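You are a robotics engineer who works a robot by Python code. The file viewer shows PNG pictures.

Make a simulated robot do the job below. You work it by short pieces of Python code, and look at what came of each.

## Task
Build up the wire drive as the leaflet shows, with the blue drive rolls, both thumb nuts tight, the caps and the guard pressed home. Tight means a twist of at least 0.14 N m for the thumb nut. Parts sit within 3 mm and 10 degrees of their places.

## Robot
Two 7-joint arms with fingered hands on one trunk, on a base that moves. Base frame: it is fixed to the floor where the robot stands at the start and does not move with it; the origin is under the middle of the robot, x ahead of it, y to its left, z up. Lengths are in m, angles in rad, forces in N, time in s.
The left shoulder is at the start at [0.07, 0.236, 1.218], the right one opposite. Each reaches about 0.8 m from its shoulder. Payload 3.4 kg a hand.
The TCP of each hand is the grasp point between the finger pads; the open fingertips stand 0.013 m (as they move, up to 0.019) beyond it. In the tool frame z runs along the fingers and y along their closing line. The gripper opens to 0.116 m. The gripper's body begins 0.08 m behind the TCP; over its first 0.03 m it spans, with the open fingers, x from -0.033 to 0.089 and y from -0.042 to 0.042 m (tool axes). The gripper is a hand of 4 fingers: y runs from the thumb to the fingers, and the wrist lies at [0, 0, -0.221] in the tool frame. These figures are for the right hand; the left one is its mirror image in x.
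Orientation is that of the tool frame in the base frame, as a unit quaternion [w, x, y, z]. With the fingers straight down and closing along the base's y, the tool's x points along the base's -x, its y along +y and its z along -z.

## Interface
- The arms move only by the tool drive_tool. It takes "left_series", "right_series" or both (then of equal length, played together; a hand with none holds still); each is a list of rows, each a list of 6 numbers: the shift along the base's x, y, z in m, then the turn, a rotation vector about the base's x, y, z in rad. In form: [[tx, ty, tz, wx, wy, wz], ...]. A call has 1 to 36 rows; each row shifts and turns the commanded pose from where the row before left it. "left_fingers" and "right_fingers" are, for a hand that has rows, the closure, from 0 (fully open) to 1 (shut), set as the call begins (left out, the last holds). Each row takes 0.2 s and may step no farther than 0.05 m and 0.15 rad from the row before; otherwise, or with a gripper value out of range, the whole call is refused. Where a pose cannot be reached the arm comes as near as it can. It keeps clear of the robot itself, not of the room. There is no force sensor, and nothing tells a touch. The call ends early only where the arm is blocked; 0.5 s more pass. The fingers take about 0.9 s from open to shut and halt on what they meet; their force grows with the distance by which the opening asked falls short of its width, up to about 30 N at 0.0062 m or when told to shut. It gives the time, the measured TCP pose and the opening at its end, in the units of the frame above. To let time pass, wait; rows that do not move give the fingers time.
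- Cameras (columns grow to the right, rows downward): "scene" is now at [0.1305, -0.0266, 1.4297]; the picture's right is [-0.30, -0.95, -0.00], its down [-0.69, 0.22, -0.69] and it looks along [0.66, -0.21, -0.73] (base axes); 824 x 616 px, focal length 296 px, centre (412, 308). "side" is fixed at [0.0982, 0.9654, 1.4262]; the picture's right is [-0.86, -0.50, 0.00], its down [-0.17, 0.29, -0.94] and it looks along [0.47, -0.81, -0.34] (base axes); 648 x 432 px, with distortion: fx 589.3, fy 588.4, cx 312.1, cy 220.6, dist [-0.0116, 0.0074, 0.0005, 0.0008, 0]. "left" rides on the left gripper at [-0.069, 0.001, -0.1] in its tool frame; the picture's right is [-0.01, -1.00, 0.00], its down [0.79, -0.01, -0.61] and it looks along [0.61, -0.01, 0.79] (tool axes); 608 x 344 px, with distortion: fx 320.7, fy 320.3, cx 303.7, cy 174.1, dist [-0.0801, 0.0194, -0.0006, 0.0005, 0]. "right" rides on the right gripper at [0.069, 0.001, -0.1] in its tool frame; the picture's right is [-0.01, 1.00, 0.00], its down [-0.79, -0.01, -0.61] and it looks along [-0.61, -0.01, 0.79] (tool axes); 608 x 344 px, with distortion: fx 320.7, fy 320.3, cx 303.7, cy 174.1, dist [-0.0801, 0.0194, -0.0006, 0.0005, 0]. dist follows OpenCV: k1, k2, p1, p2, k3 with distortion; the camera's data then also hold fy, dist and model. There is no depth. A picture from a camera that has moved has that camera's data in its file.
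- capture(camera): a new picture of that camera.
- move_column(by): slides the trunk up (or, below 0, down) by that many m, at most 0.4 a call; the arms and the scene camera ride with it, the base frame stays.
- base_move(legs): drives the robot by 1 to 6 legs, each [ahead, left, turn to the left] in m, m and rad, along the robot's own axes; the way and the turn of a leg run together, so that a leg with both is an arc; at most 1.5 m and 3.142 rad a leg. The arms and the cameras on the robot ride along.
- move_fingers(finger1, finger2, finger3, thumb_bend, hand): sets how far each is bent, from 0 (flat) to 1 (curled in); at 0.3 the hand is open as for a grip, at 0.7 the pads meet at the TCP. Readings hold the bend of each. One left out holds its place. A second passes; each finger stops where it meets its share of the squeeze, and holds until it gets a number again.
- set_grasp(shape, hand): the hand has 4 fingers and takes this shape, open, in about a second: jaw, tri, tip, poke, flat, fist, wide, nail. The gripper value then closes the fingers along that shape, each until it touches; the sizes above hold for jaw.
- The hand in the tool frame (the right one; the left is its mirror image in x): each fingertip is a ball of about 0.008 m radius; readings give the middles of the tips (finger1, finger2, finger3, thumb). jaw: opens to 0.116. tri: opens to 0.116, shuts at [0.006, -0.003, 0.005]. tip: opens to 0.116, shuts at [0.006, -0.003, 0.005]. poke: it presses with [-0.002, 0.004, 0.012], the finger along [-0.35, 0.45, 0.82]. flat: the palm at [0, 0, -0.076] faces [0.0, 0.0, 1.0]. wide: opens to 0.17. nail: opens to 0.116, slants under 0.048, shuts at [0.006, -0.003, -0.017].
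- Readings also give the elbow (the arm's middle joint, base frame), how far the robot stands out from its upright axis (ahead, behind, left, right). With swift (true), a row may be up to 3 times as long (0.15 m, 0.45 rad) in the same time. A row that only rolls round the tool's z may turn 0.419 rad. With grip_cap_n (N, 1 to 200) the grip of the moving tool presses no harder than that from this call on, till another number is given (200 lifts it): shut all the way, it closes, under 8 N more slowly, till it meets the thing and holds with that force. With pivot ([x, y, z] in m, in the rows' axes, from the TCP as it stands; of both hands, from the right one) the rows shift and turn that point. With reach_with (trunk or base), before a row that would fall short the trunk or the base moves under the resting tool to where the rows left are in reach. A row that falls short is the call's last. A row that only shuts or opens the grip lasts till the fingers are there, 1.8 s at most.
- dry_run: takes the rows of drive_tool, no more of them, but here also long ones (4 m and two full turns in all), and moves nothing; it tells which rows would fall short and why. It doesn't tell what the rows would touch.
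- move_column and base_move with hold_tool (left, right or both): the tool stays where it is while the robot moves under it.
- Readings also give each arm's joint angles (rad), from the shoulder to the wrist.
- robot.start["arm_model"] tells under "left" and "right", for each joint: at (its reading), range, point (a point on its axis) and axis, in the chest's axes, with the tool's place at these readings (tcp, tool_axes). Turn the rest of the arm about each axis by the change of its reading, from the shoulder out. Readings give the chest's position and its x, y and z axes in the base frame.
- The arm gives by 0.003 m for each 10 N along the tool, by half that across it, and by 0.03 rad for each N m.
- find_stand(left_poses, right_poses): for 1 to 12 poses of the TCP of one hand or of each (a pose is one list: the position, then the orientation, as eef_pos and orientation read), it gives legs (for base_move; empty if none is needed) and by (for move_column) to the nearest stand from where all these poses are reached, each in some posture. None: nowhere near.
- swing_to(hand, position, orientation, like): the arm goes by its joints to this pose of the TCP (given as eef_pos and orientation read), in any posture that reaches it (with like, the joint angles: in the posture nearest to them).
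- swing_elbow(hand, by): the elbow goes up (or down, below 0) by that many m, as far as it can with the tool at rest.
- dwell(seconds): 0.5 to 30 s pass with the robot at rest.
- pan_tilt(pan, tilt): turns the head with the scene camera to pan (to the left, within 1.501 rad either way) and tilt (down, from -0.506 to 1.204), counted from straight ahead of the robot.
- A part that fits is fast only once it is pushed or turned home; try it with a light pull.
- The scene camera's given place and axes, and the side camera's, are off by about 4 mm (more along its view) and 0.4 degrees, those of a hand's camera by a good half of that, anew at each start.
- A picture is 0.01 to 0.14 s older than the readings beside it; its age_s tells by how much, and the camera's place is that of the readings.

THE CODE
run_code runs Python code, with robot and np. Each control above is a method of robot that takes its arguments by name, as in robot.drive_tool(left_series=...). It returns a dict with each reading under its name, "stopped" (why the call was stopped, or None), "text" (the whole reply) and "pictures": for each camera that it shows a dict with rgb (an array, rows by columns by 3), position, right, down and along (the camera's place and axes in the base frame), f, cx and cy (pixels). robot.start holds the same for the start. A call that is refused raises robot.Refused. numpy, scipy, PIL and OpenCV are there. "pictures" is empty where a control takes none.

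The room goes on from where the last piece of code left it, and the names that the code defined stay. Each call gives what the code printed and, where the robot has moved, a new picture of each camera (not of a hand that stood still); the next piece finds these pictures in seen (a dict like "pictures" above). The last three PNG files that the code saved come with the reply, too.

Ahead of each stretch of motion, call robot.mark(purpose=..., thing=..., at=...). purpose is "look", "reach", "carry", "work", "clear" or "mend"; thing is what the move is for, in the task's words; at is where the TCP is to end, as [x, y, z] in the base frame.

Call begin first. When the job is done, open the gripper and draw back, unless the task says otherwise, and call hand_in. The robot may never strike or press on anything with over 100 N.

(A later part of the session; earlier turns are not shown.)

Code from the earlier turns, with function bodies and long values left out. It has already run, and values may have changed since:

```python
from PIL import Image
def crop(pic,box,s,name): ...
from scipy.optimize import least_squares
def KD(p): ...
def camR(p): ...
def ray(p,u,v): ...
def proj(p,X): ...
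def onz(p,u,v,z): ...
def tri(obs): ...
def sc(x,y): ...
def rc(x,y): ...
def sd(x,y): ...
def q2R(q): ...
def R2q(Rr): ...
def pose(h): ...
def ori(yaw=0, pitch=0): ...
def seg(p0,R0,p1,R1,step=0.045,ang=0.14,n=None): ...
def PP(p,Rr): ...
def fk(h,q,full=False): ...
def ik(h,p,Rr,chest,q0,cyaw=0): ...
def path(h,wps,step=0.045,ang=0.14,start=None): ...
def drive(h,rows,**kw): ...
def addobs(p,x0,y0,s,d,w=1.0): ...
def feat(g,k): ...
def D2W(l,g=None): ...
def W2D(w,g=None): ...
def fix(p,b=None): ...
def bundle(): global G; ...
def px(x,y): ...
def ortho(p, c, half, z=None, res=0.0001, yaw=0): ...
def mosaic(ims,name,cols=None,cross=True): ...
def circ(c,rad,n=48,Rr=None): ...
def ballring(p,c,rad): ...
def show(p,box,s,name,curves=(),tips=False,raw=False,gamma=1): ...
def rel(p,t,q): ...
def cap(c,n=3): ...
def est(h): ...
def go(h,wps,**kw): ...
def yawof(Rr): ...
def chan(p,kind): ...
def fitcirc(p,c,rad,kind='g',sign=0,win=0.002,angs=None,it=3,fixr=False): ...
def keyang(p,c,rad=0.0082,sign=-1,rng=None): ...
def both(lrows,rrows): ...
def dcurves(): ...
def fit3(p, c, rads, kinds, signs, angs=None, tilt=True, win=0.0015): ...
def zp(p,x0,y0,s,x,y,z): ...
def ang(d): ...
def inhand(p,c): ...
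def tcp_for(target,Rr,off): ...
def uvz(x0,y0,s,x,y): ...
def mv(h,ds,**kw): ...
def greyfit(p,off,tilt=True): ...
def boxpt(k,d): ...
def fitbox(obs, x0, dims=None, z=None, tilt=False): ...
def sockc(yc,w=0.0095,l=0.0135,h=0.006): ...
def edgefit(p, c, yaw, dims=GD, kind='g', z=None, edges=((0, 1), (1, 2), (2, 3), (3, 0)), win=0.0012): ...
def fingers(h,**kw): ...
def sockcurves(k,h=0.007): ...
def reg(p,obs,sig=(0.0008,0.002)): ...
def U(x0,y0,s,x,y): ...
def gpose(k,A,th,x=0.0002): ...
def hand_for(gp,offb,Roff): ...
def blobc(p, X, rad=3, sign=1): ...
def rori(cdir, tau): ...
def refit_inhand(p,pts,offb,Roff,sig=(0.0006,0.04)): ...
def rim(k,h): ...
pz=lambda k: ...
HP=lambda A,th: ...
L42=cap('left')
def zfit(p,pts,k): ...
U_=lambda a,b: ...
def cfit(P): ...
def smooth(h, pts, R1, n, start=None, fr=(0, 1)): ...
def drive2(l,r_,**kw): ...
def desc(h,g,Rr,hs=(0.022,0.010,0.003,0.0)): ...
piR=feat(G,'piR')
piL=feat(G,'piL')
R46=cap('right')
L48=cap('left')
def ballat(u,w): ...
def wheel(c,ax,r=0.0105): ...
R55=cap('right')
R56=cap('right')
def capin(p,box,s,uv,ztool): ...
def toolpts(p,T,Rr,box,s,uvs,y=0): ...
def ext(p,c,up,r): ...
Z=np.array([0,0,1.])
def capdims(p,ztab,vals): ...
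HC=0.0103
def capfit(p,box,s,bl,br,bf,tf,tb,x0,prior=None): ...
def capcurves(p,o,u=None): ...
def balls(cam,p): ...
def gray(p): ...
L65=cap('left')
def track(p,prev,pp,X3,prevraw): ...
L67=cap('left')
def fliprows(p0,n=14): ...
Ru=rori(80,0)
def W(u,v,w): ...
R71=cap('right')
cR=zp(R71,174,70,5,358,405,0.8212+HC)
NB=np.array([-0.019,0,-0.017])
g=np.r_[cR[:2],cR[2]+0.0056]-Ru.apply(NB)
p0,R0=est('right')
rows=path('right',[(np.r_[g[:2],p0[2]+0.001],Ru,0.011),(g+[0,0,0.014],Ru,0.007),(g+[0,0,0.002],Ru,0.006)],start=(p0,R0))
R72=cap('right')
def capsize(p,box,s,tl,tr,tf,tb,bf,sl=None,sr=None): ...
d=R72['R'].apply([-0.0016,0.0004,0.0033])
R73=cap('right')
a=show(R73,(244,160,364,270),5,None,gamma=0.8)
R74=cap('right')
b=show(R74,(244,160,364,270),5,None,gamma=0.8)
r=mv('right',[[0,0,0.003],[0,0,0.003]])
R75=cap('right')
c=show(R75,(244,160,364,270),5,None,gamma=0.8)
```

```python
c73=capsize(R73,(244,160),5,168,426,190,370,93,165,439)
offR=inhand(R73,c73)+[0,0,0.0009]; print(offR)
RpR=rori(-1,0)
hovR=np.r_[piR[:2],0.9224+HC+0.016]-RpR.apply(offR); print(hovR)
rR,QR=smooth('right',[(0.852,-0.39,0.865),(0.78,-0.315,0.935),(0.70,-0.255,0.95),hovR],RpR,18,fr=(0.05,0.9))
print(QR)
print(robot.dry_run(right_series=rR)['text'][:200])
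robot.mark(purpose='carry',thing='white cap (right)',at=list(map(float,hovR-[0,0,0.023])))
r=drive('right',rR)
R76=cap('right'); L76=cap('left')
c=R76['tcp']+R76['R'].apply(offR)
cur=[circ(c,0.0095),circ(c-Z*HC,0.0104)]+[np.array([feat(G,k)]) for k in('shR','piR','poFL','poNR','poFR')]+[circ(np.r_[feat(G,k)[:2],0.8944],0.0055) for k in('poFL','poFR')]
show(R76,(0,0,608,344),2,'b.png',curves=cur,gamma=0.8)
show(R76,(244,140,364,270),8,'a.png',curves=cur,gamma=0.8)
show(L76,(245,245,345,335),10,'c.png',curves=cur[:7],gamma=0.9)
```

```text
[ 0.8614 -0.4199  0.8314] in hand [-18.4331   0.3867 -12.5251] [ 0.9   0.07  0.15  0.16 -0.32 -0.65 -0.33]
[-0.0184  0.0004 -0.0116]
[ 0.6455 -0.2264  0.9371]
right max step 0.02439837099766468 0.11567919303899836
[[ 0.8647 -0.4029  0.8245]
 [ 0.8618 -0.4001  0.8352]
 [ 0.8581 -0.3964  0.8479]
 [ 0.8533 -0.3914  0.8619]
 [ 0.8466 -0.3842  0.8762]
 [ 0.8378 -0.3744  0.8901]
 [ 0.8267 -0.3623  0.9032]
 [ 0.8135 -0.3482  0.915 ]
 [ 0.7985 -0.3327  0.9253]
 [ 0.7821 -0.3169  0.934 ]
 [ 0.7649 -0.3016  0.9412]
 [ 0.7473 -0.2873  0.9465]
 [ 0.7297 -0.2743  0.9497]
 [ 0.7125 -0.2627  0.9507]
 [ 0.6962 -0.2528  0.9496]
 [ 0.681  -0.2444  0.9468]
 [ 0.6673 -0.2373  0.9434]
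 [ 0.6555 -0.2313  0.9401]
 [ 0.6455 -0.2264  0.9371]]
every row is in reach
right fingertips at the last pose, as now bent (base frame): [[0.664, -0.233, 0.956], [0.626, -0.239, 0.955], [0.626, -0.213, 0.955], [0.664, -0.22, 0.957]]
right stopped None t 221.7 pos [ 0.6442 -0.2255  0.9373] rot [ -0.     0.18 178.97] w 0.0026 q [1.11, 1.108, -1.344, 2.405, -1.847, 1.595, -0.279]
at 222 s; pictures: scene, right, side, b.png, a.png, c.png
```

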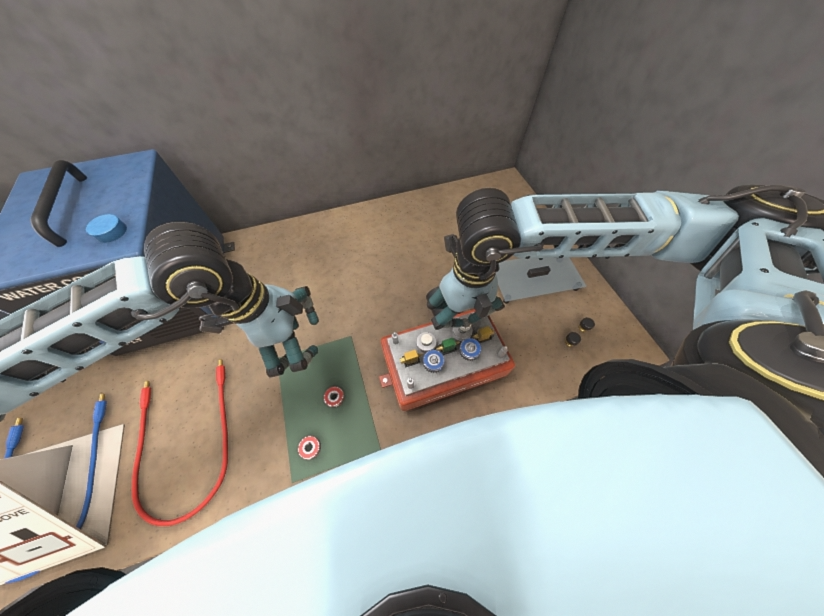

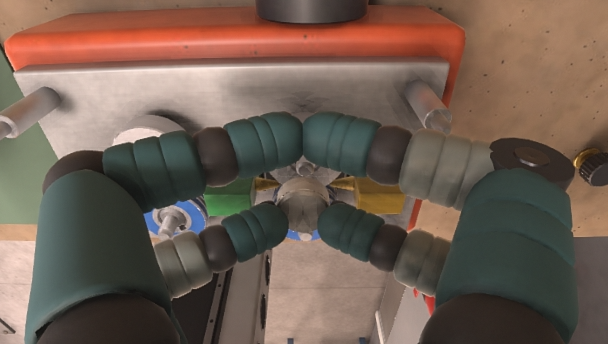

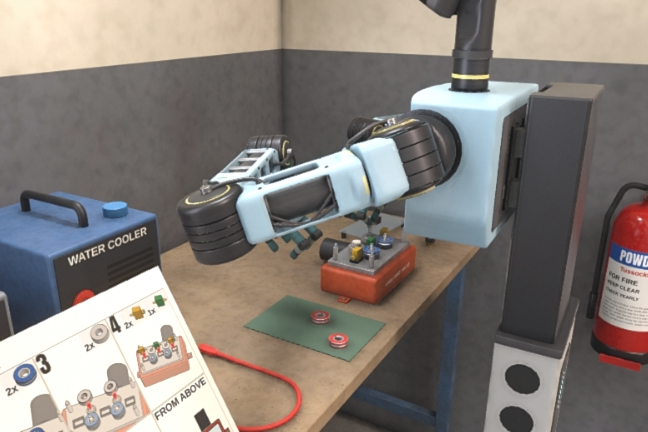

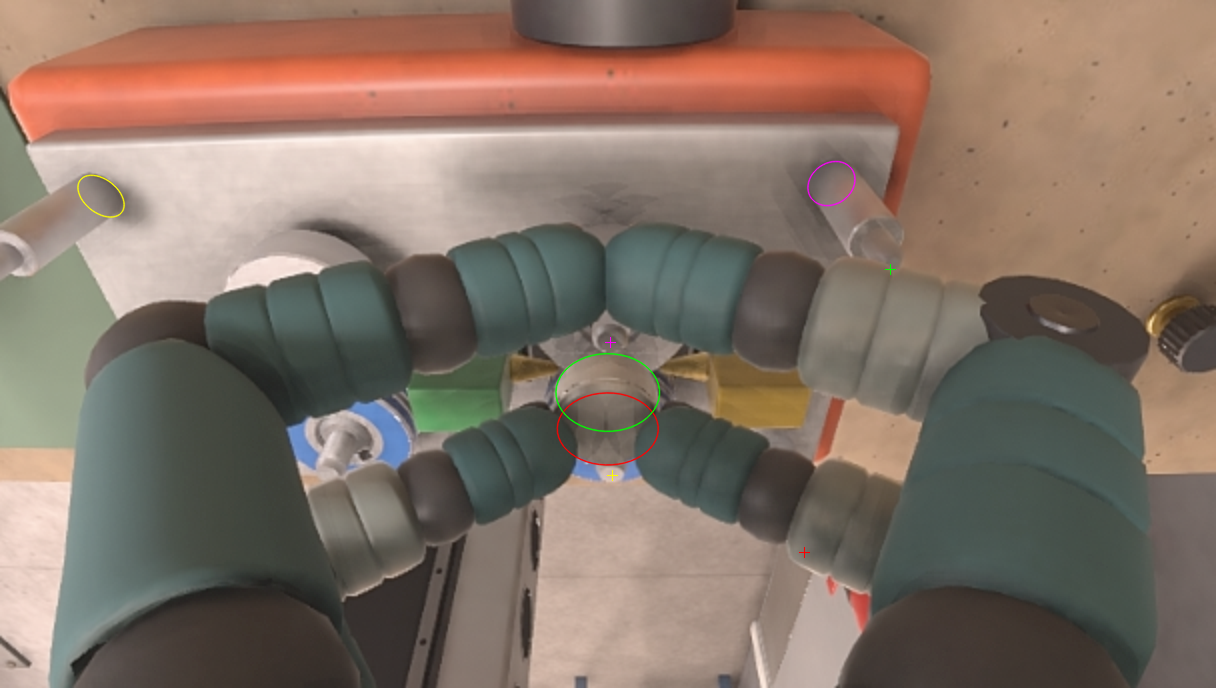

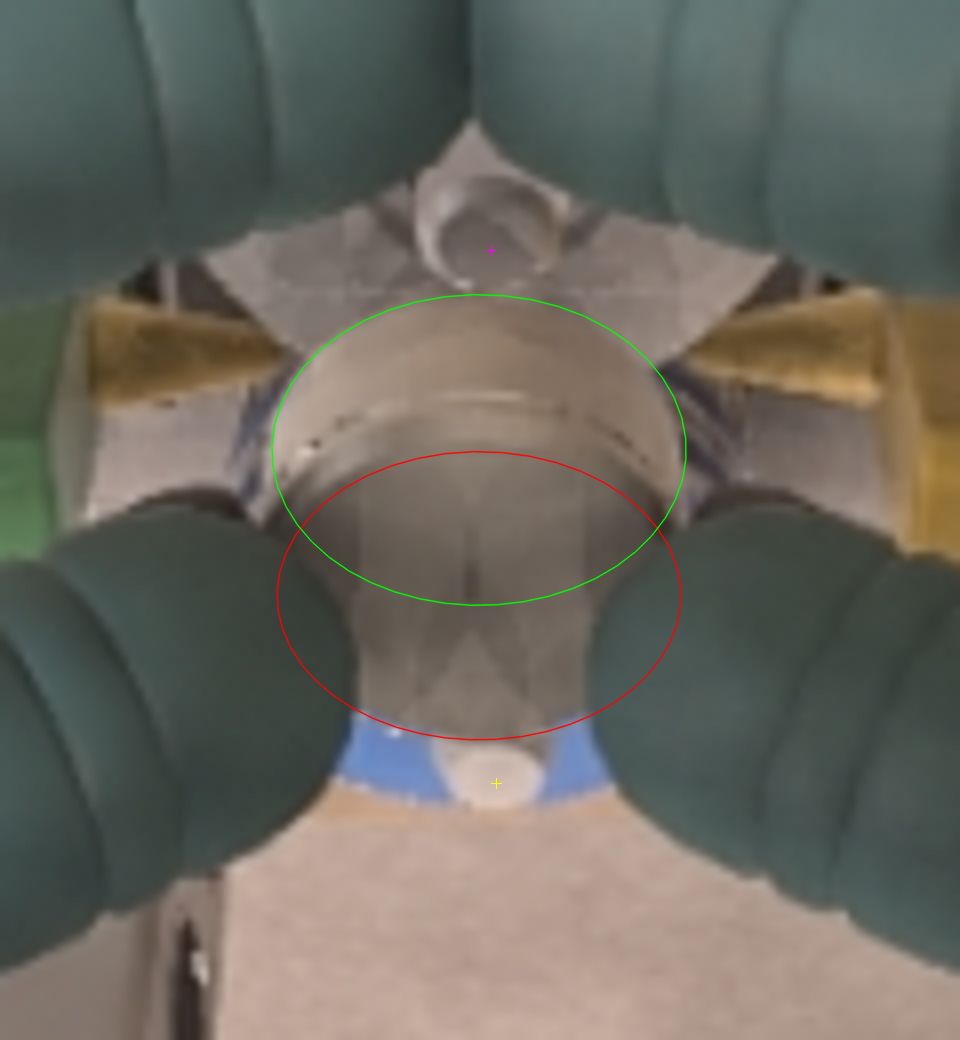

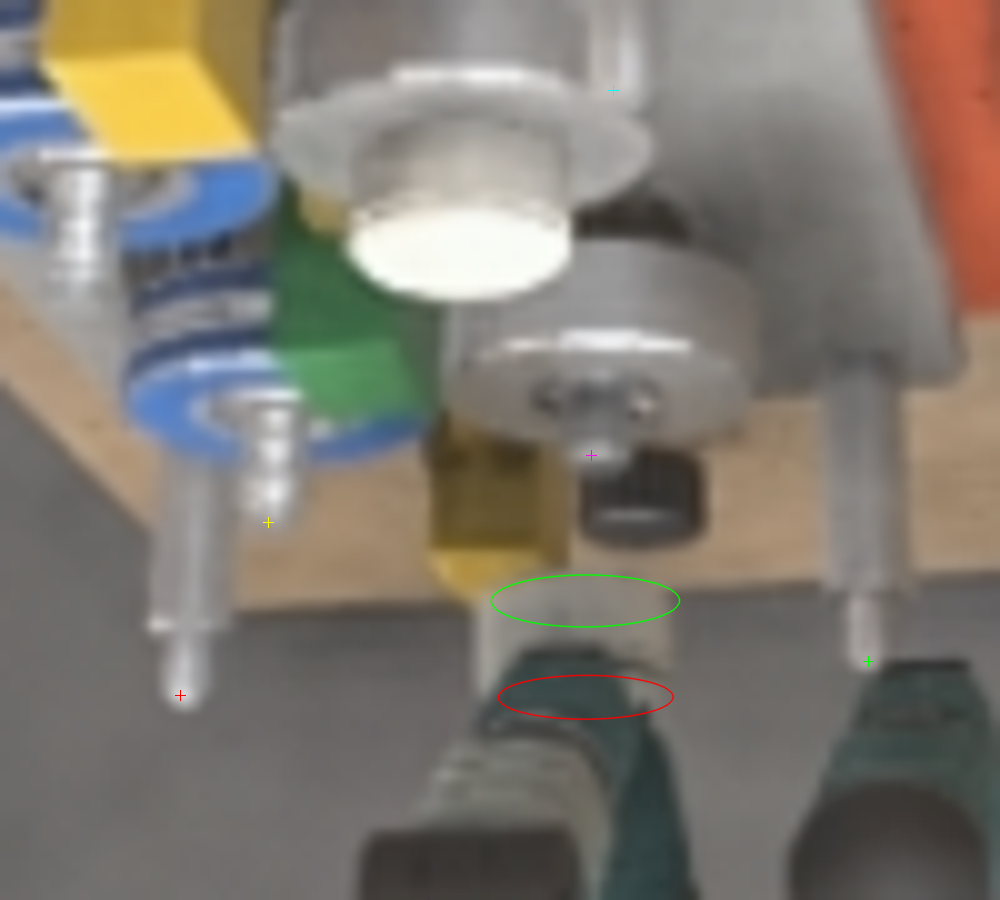

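```python
R76r=reg(R76,[(piR,uvz(244,140,8,490,245)),(feat(G,'shR'),uvz(244,140,8,494,776)),(np.r_[feat(G,'poFL')[:2],0.8944],uvz(0,0,2,101,195)),(np.r_[feat(G,'poFR')[:2],0.8944],uvz(0,0,2,831,183))])
U_=lambda a,b:uvz(245,245,10,a,b)
L76r=reg(L76,[(piR,U_(596,458)),(feat(G,'shR'),U_(268,515)),(feat(G,'poNR'),U_(183,698)),(feat(G,'poFR'),U_(867,660)),(feat(G,'poFL'),U_(614,90))])
cb=R76r['tcp']+R76r['R'].apply(offR)-Z*HC; print('right view',(cb-piR)*1000)
def f(x):
    a=ext(R76r,x,Z,0.0104); t=ext(R76r,x+Z*HC,Z,0.0095); b=ext(L76r,x+Z*0.003,Z,0.0104); b0=ext(L76r,x,Z,0.0104)
    return np.array([(a[0]+a[1])/2-(244+479/8-.5),a[2]-(140+296/8-.5),t[3]-(140+738/8-.5),(b[0]+b[1])/2-(245+575/10-.5),(b0[2]-(245+572/10-.5))*0.5])
s=least_squares(f,cb,x_scale=0.001); print((s.x-piR)*1000,s.fun, inhand(R76r,s.x+Z*HC)*1000); cb2=s.x
```

```text
reg [-0.1423 -0.0586  0.2513] [0.0056 0.0267 0.0342] [-0.  -0.   0.1  0.2  0.   0.  -0.1 -0.1]
reg [0.0051 0.0328 0.0777] [ 0.0011  0.0016 -0.0121] [-0.3 -0.3  0.1  0.7 -0.1 -0.3  0.2  0.1  0.1  0. ]
right view [-0.8476  0.6206 16.7242]
[-1.7615  0.6454 15.7397] [-0.0017  0.1279 -0.0673  0.1593 -0.1669] [-19.346    0.3763 -10.6395]
at 222 s; pictures: none, as the robot has not moved
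```

```python
offR=inhand(R76r,0.75*cb2+0.25*cb+Z*HC)
r=mv('right',[[0.0012,-0.0005,-0.005],[0.0005,-0.0002,-0.005],[0,0,-0.004]])
R77=cap('right'); L77=cap('left')
c=R77['tcp']+R77['R'].apply(offR); print((c-Z*HC-piR)*1000)
cur=[circ(c,0.0095),circ(c-Z*HC,0.0104)]+[np.array([feat(G,k)]) for k in('shR','piR','poFL','poNR','poFR')]+[circ(np.r_[piR[:2],0.9145],0.0184)]
show(R77,(244,150,364,290),7,'a.png',curves=cur,gamma=0.8)
idl=[circ(piR+Z*0.002,0.0104),circ(piR+Z*(0.002+HC),0.0095)]
a=show(L76r|{'rgb':L77['rgb']},(280,270,330,320),12,None); b=show(L76r|{'rgb':L77['rgb']},(280,270,330,320),12,None,curves=idl)
Image.fromarray(np.hstack([a,b])).save('c.png')
```

```text
right stopped None t 223.0 pos [ 0.6464 -0.2264  0.9231] rot [  0.18   0.18 178.97] w 0.0026 q [1.084, 1.107, -1.367, 2.384, -1.888, 1.567, -0.295]
[ 1.0175 -0.2903  1.6226]
at 223 s; pictures: scene, right, side, a.png, c.png
```

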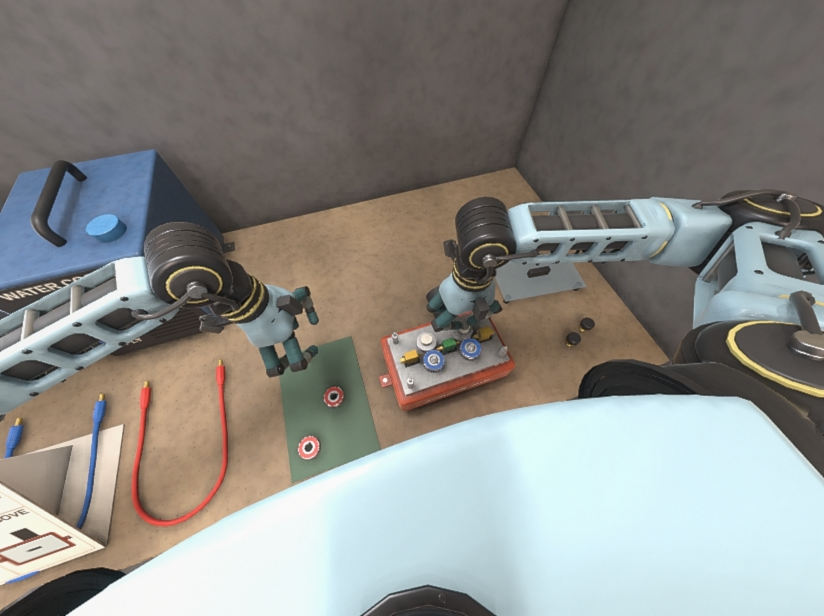

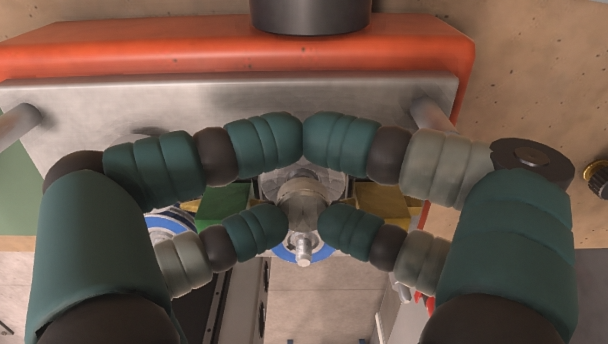

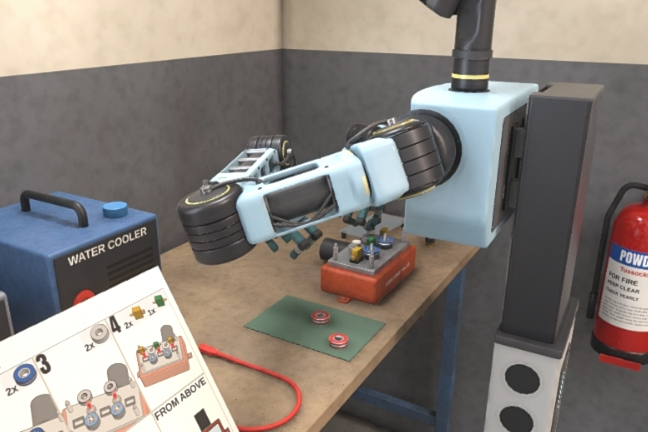

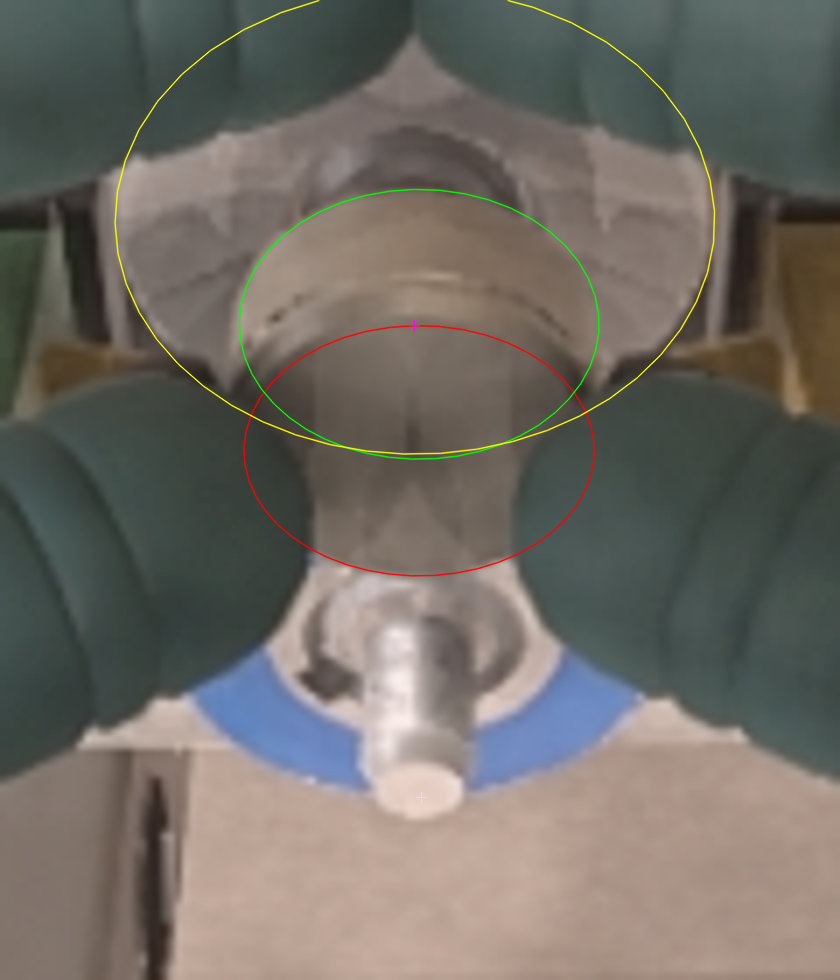

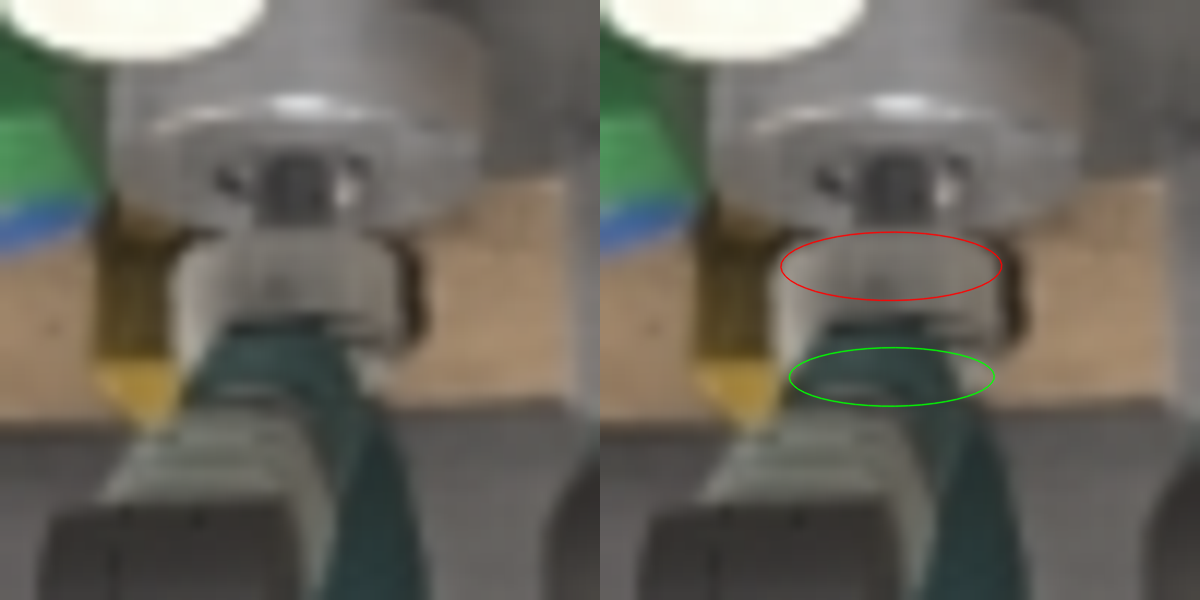

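```python
r=mv('right',[[0.0005,0.0001,-0.001],[0,0,-0.002],[0,0,-0.002],[0,0,-0.002]])
R78=cap('right'); L78=cap('left')
c=R78['tcp']+R78['R'].apply(offR)
a=show(R78,(244,150,364,290),5,None,curves=[circ(c,0.0095),circ(c-Z*HC,0.0104)],gamma=0.8)
idl=[circ(np.r_[piR[:2],0.9155],0.0104),circ(np.r_[piR[:2],0.9155+HC],0.0095)]
b=show(L76r|{'rgb':L78['rgb']},(280,265,330,315),14,None,curves=idl)
Image.fromarray(np.hstack([a,b])).save('a.png')
```

```text
right stopped None t 224.0 pos [ 0.6467 -0.2269  0.9179] rot [  0.18   0.18 178.97] w 0.0027 q [1.07, 1.101, -1.377, 2.37, -1.909, 1.555, -0.298]
at 224 s; pictures: scene, right, side, a.png
```

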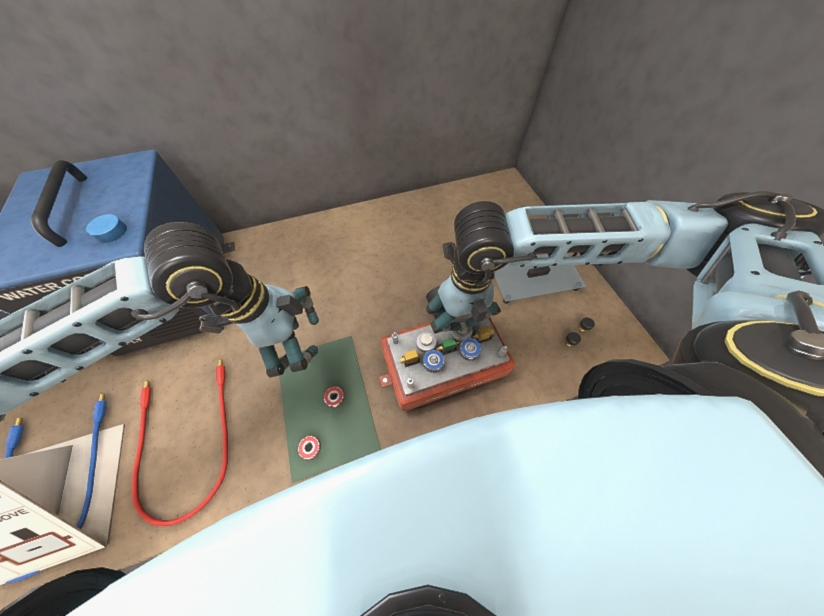

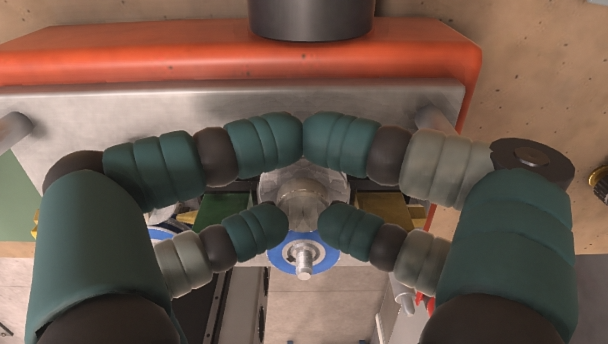

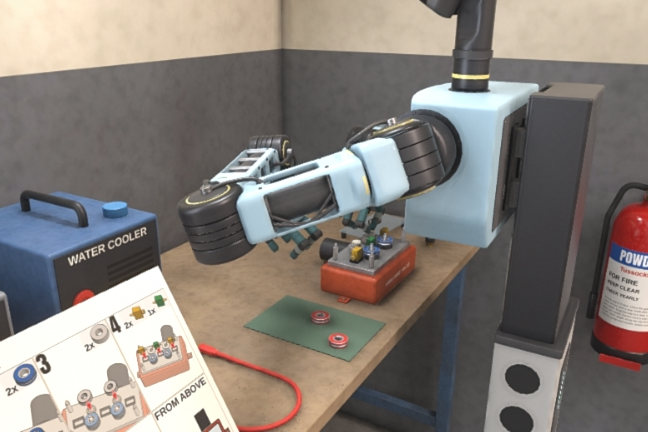

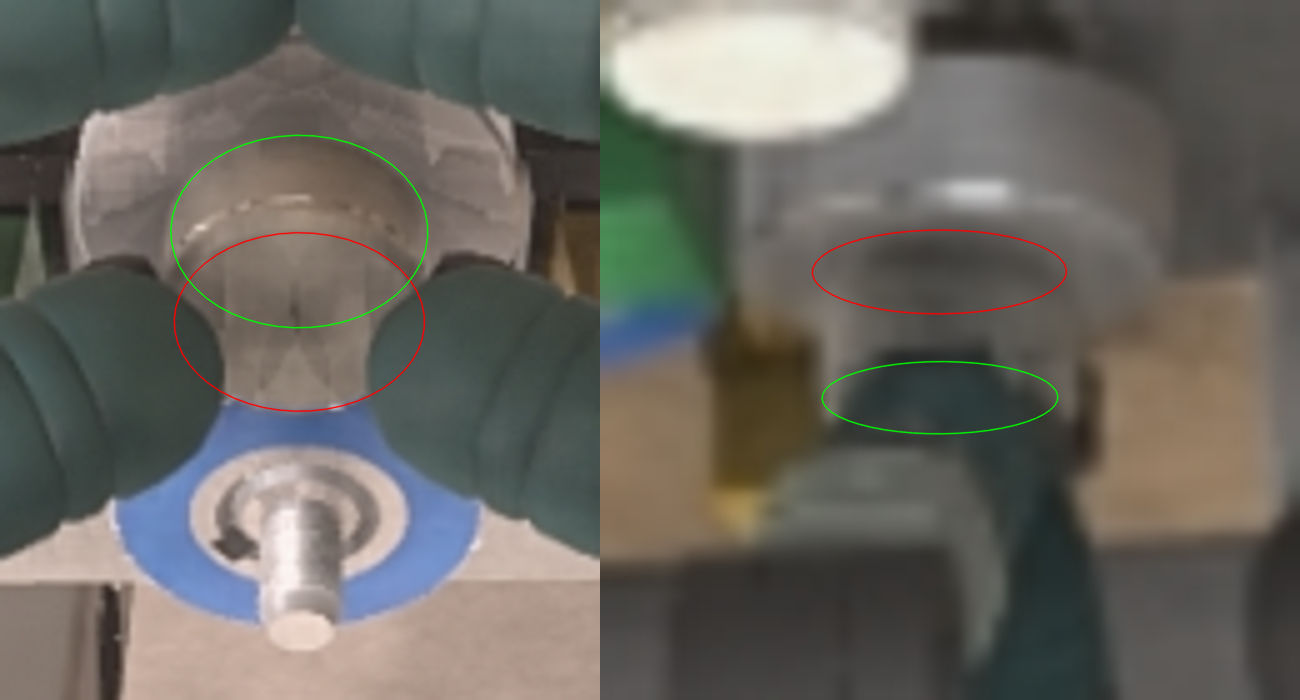

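```python
robot.mark(purpose='work',thing='white cap (right)',at=[0.6467,-0.2265,0.912])
r=mv('right',[[0,0,-0.003],[0,0,-0.003],[0,0,-0.003],[0,0,-0.002],[0,0,-0.0015]]); print(r['right_fingertips'])
R79=cap('right')
r=mv('right',[[0,0,0.005],[0,0,0.0035]])
robot.mark(purpose='clear',thing='white cap (right)',at=[0.6467,-0.2265,0.925])
r=mv('right',[[0,0,0],[0,0,0.005],[0,0,0.006]],right_fingers=0.76,grip_cap_n=14)
R80=cap('right'); L80=cap('left')
a=show(R79,(244,150,364,290),5,None,gamma=0.8)
b=show(L76r|{'rgb':L80['rgb']},(280,265,330,315),14,None,curves=idl)
Image.fromarray(np.hstack([a,b])).save('a.png')
cur=[circ(np.r_[piR[:2],0.9145+HC],0.0095),circ(np.r_[piR[:2],0.9145],0.0104),circ(np.r_[piR[:2],0.9145],0.0184),np.array([feat(G,'shR')]),circ(np.r_[feat(G,'shR')[:2],0.9145],0.0108)]
a=show(R80,(249,130,359,275),7,None,gamma=0.8); b=show(R80,(249,130,359,275),7,None,curves=cur,gamma=0.8)
Image.fromarray(np.hstack([a,b])).save('b.png')
```

```text
right stopped None t 225.4 pos [ 0.646  -0.2272  0.9116] rot [  0.9    0.18 179.2 ] w 0.0046 q [1.059, 1.094, -1.382, 2.354, -1.916, 1.546, -0.307]
[[0.0189, 0.0072, -0.0175], [-0.0195, 0.0136, -0.0204], [-0.0187, -0.013, -0.0198], [0.0192, -0.0059, -0.0191]]
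right stopped None t 226.1 pos [ 0.6474 -0.2275  0.9125] rot [  0.72   0.18 179.08] w 0.0032 q [1.063, 1.1, -1.377, 2.365, -1.911, 1.55, -0.304]
right stopped None t 227.7 pos [ 0.6466 -0.2267  0.9234] rot [ -0.     0.18 179.08] w 0.0274 q [1.079, 1.103, -1.36, 2.379, -1.888, 1.567, -0.298]
at 228 s; pictures: scene, right, side, a.png, b.png
```

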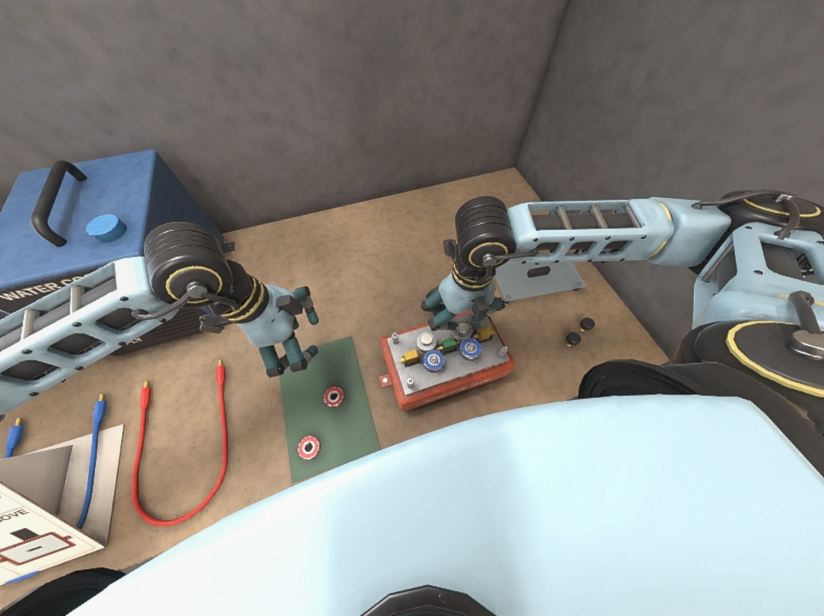

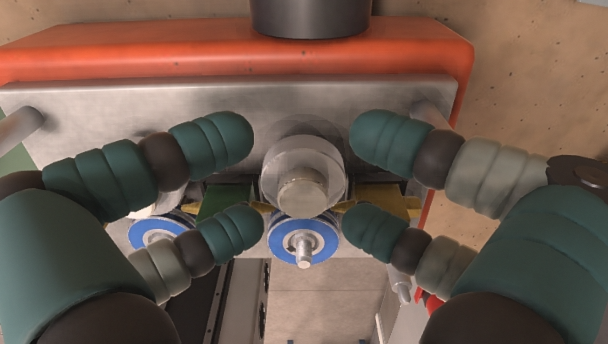

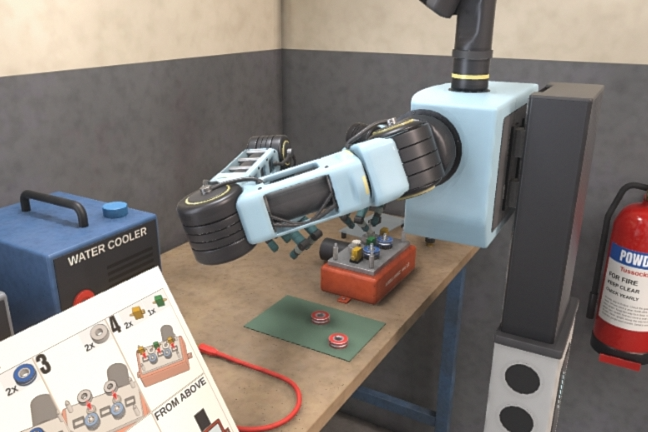

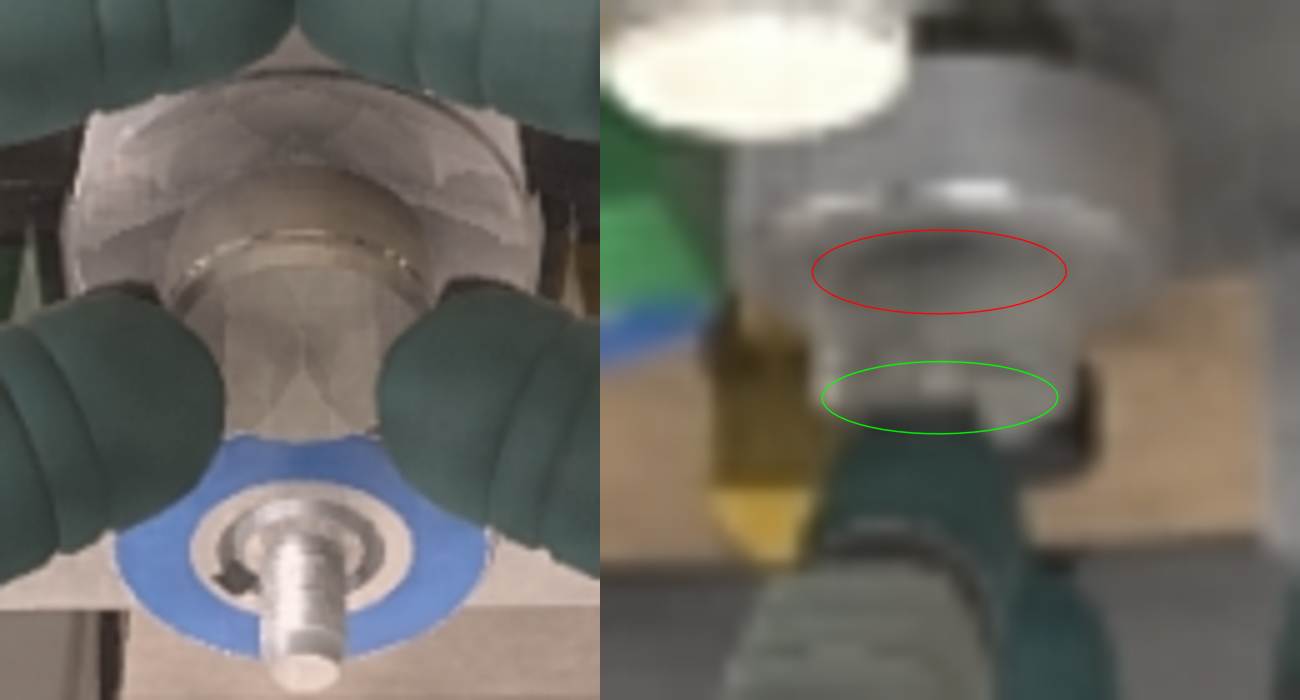

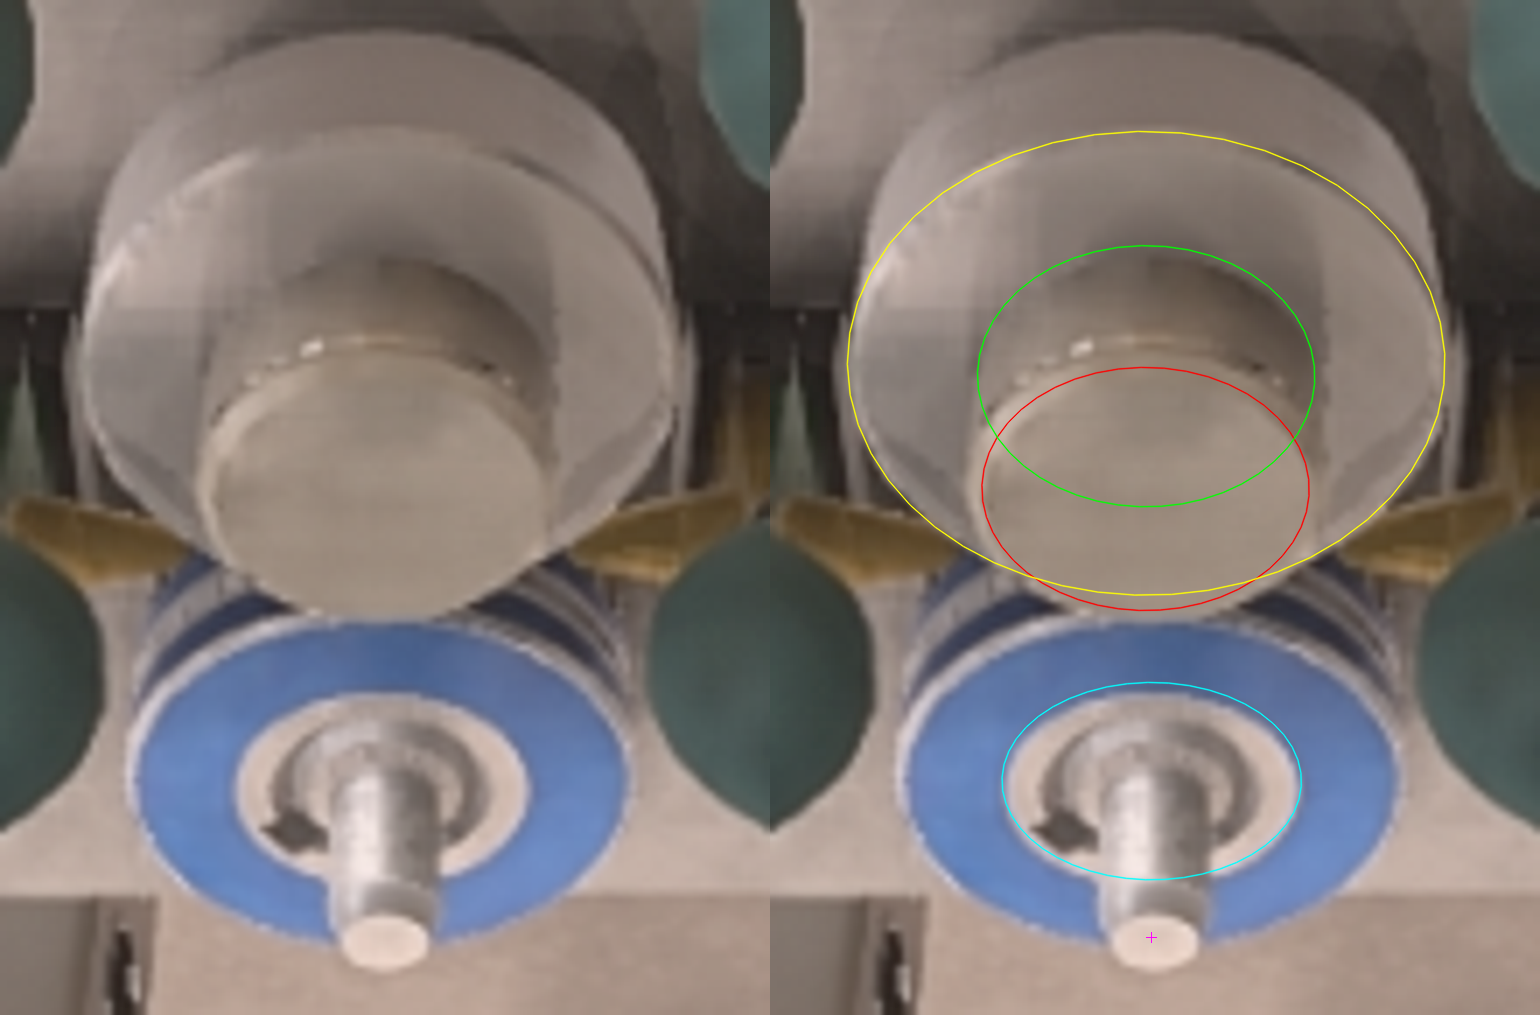

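```python
def capheight(p,box,s,pin,stud,studuv,tb,groove):
    q=reg(p,[(stud,uvz(*box,s,*studuv))]*3,sig=(0.0008,0.0005))
    zs=np.linspace(0.922,0.931,181)
    e=[ext(q,np.r_[pin[:2],z],Z,0.0095)[3]-(box[1]+tb/s-.5) for z in zs]
    e2=[ext(q,np.r_[pin[:2],z-0.0023],Z,0.0104)[2]-(box[1]+groove/s-.5) for z in zs]
    print('top z',zs[np.argmin(np.abs(e))],zs[np.argmin(np.abs(e2))])
capheight(L65,(244,150),7,piL,feat(G,'shL'),(390,905),600,326)
capheight(L67,(244,140),7,piL,feat(G,'shL'),(388,900),573,293)
capheight(R80,(249,130),7,piR,feat(G,'shR'),(385,942),620,345)
ims=[show(p,(b[0]+15,b[1]+25,b[0]+95,b[1]+145),7,None,gamma=0.75) for p,b in((L65,(244,150)),(L67,(244,140)),(R80,(249,135)))]
Image.fromarray(np.hstack(ims)).save('a.png')
```

```text
reg [ 0.2036  0.8721 -0.2582] [ 0.0012 -0.0011 -0.0017] [-0. -0. -0. -0. -0. -0.]
top z 0.9268000000000001 0.9273
reg [ 0.4683 -0.3546 -0.6674] [-0.0007 -0.0023  0.0009] [ 0. -0.  0. -0.  0. -0.]
top z 0.9256000000000001 0.92605
reg [ 0.1668  0.229  -0.2201] [ 0.0005 -0.001  -0.0006] [-0. -0. -0. -0. -0. -0.]
top z 0.9252 0.9258000000000001
at 228 s; pictures: a.png
```

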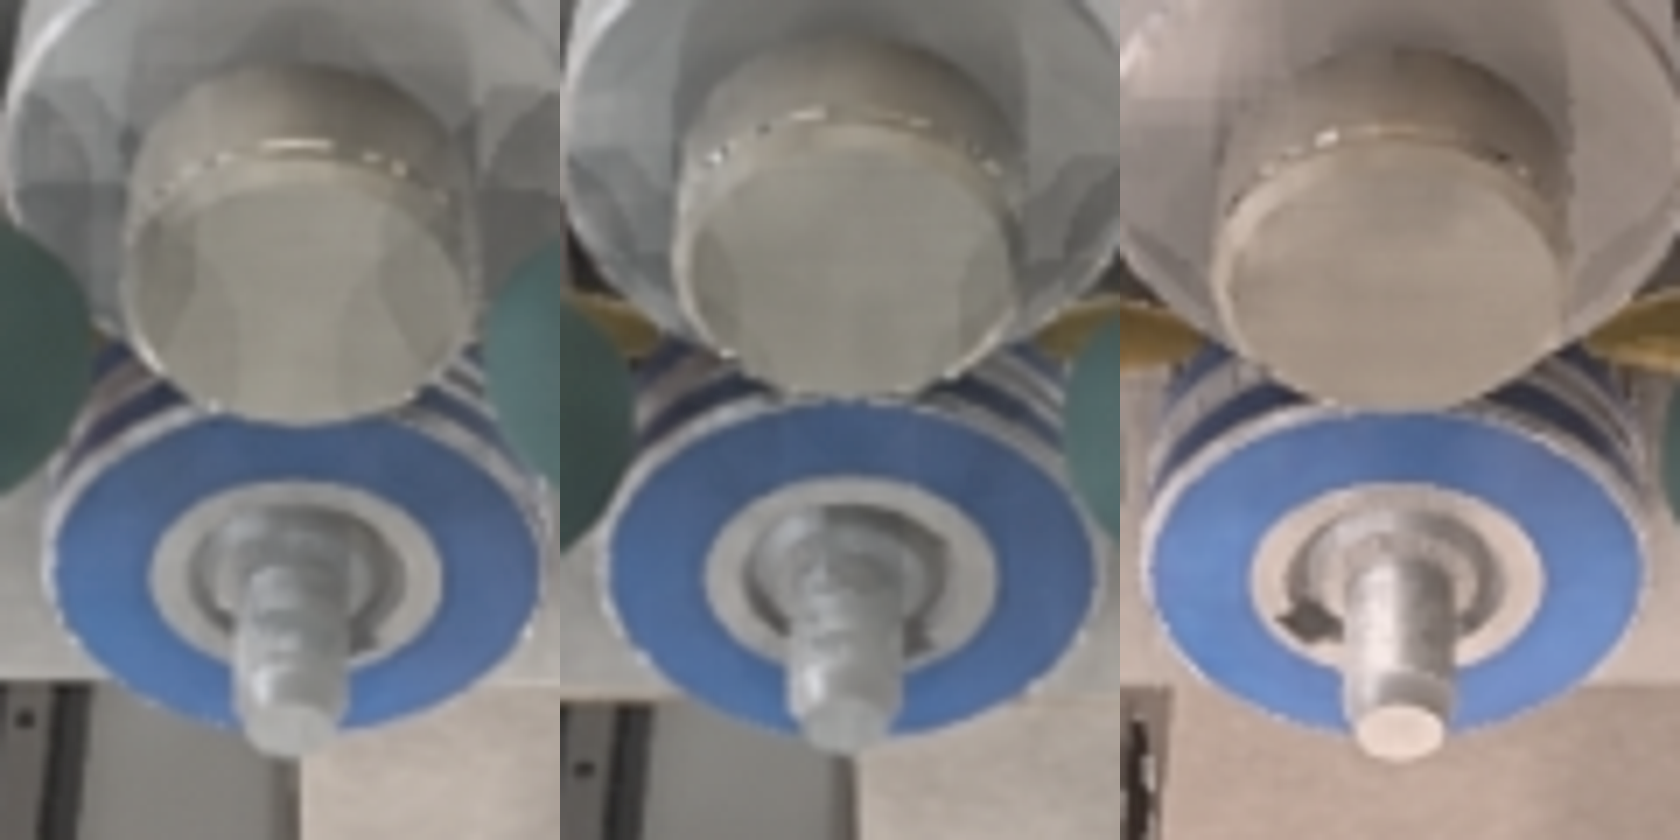

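```python
S80=cap('scene'); SD80=cap('side')
a=show(R76,(560,130,608,200),10,None,gamma=0.7); b=show(R46,(530,210,608,280),10,None,gamma=0.7)
Image.fromarray(np.hstack([a,b])).save('a.png')
a=show(S80,(555,310,605,355),14,None,gamma=0.7); b=show(L42,(288,250,333,295),14,None,gamma=0.7)
Image.fromarray(np.hstack([a,b])).save('b.png')
N0=[np.array([0.55,-0.47,0.835]),np.array([0.565,-0.505,0.835])]
for nm in [k for k in globals() if k[0] in 'RL' and k[1:].isdigit()]:
    p=globals()[nm]
    if not isinstance(p,dict) or 'cam' not in p: continue
    f=fix(p); d=(N0[0]-f['position'])@np.array(f['along'])
    if d<=0: continue
    uv=proj(f,N0[0])[0]
    if 0<uv[0]<608 and 0<uv[1]<344 and d<0.33: print(nm,np.round(uv),round(d,3),np.round(f['position'],3))
```

```text
L20 [566. 173.] 0.282 [ 0.718 -0.226  1.059]
L21 [585. 191.] 0.258 [ 0.716 -0.228  1.031]
L22 [597. 199.] 0.248 [ 0.715 -0.227  1.019]
R46 [560. 264.] 0.298 [ 0.751 -0.228  1.08 ]
R58 [564. 258.] 0.288 [ 0.771 -0.23   1.044]
R76 [596. 176.] 0.254 [ 0.712 -0.228  1.035]
R77 [606. 189.] 0.244 [ 0.714 -0.229  1.021]
R80 [605. 189.] 0.245 [ 0.715 -0.229  1.022]
at 228 s; pictures: a.png, b.png
```

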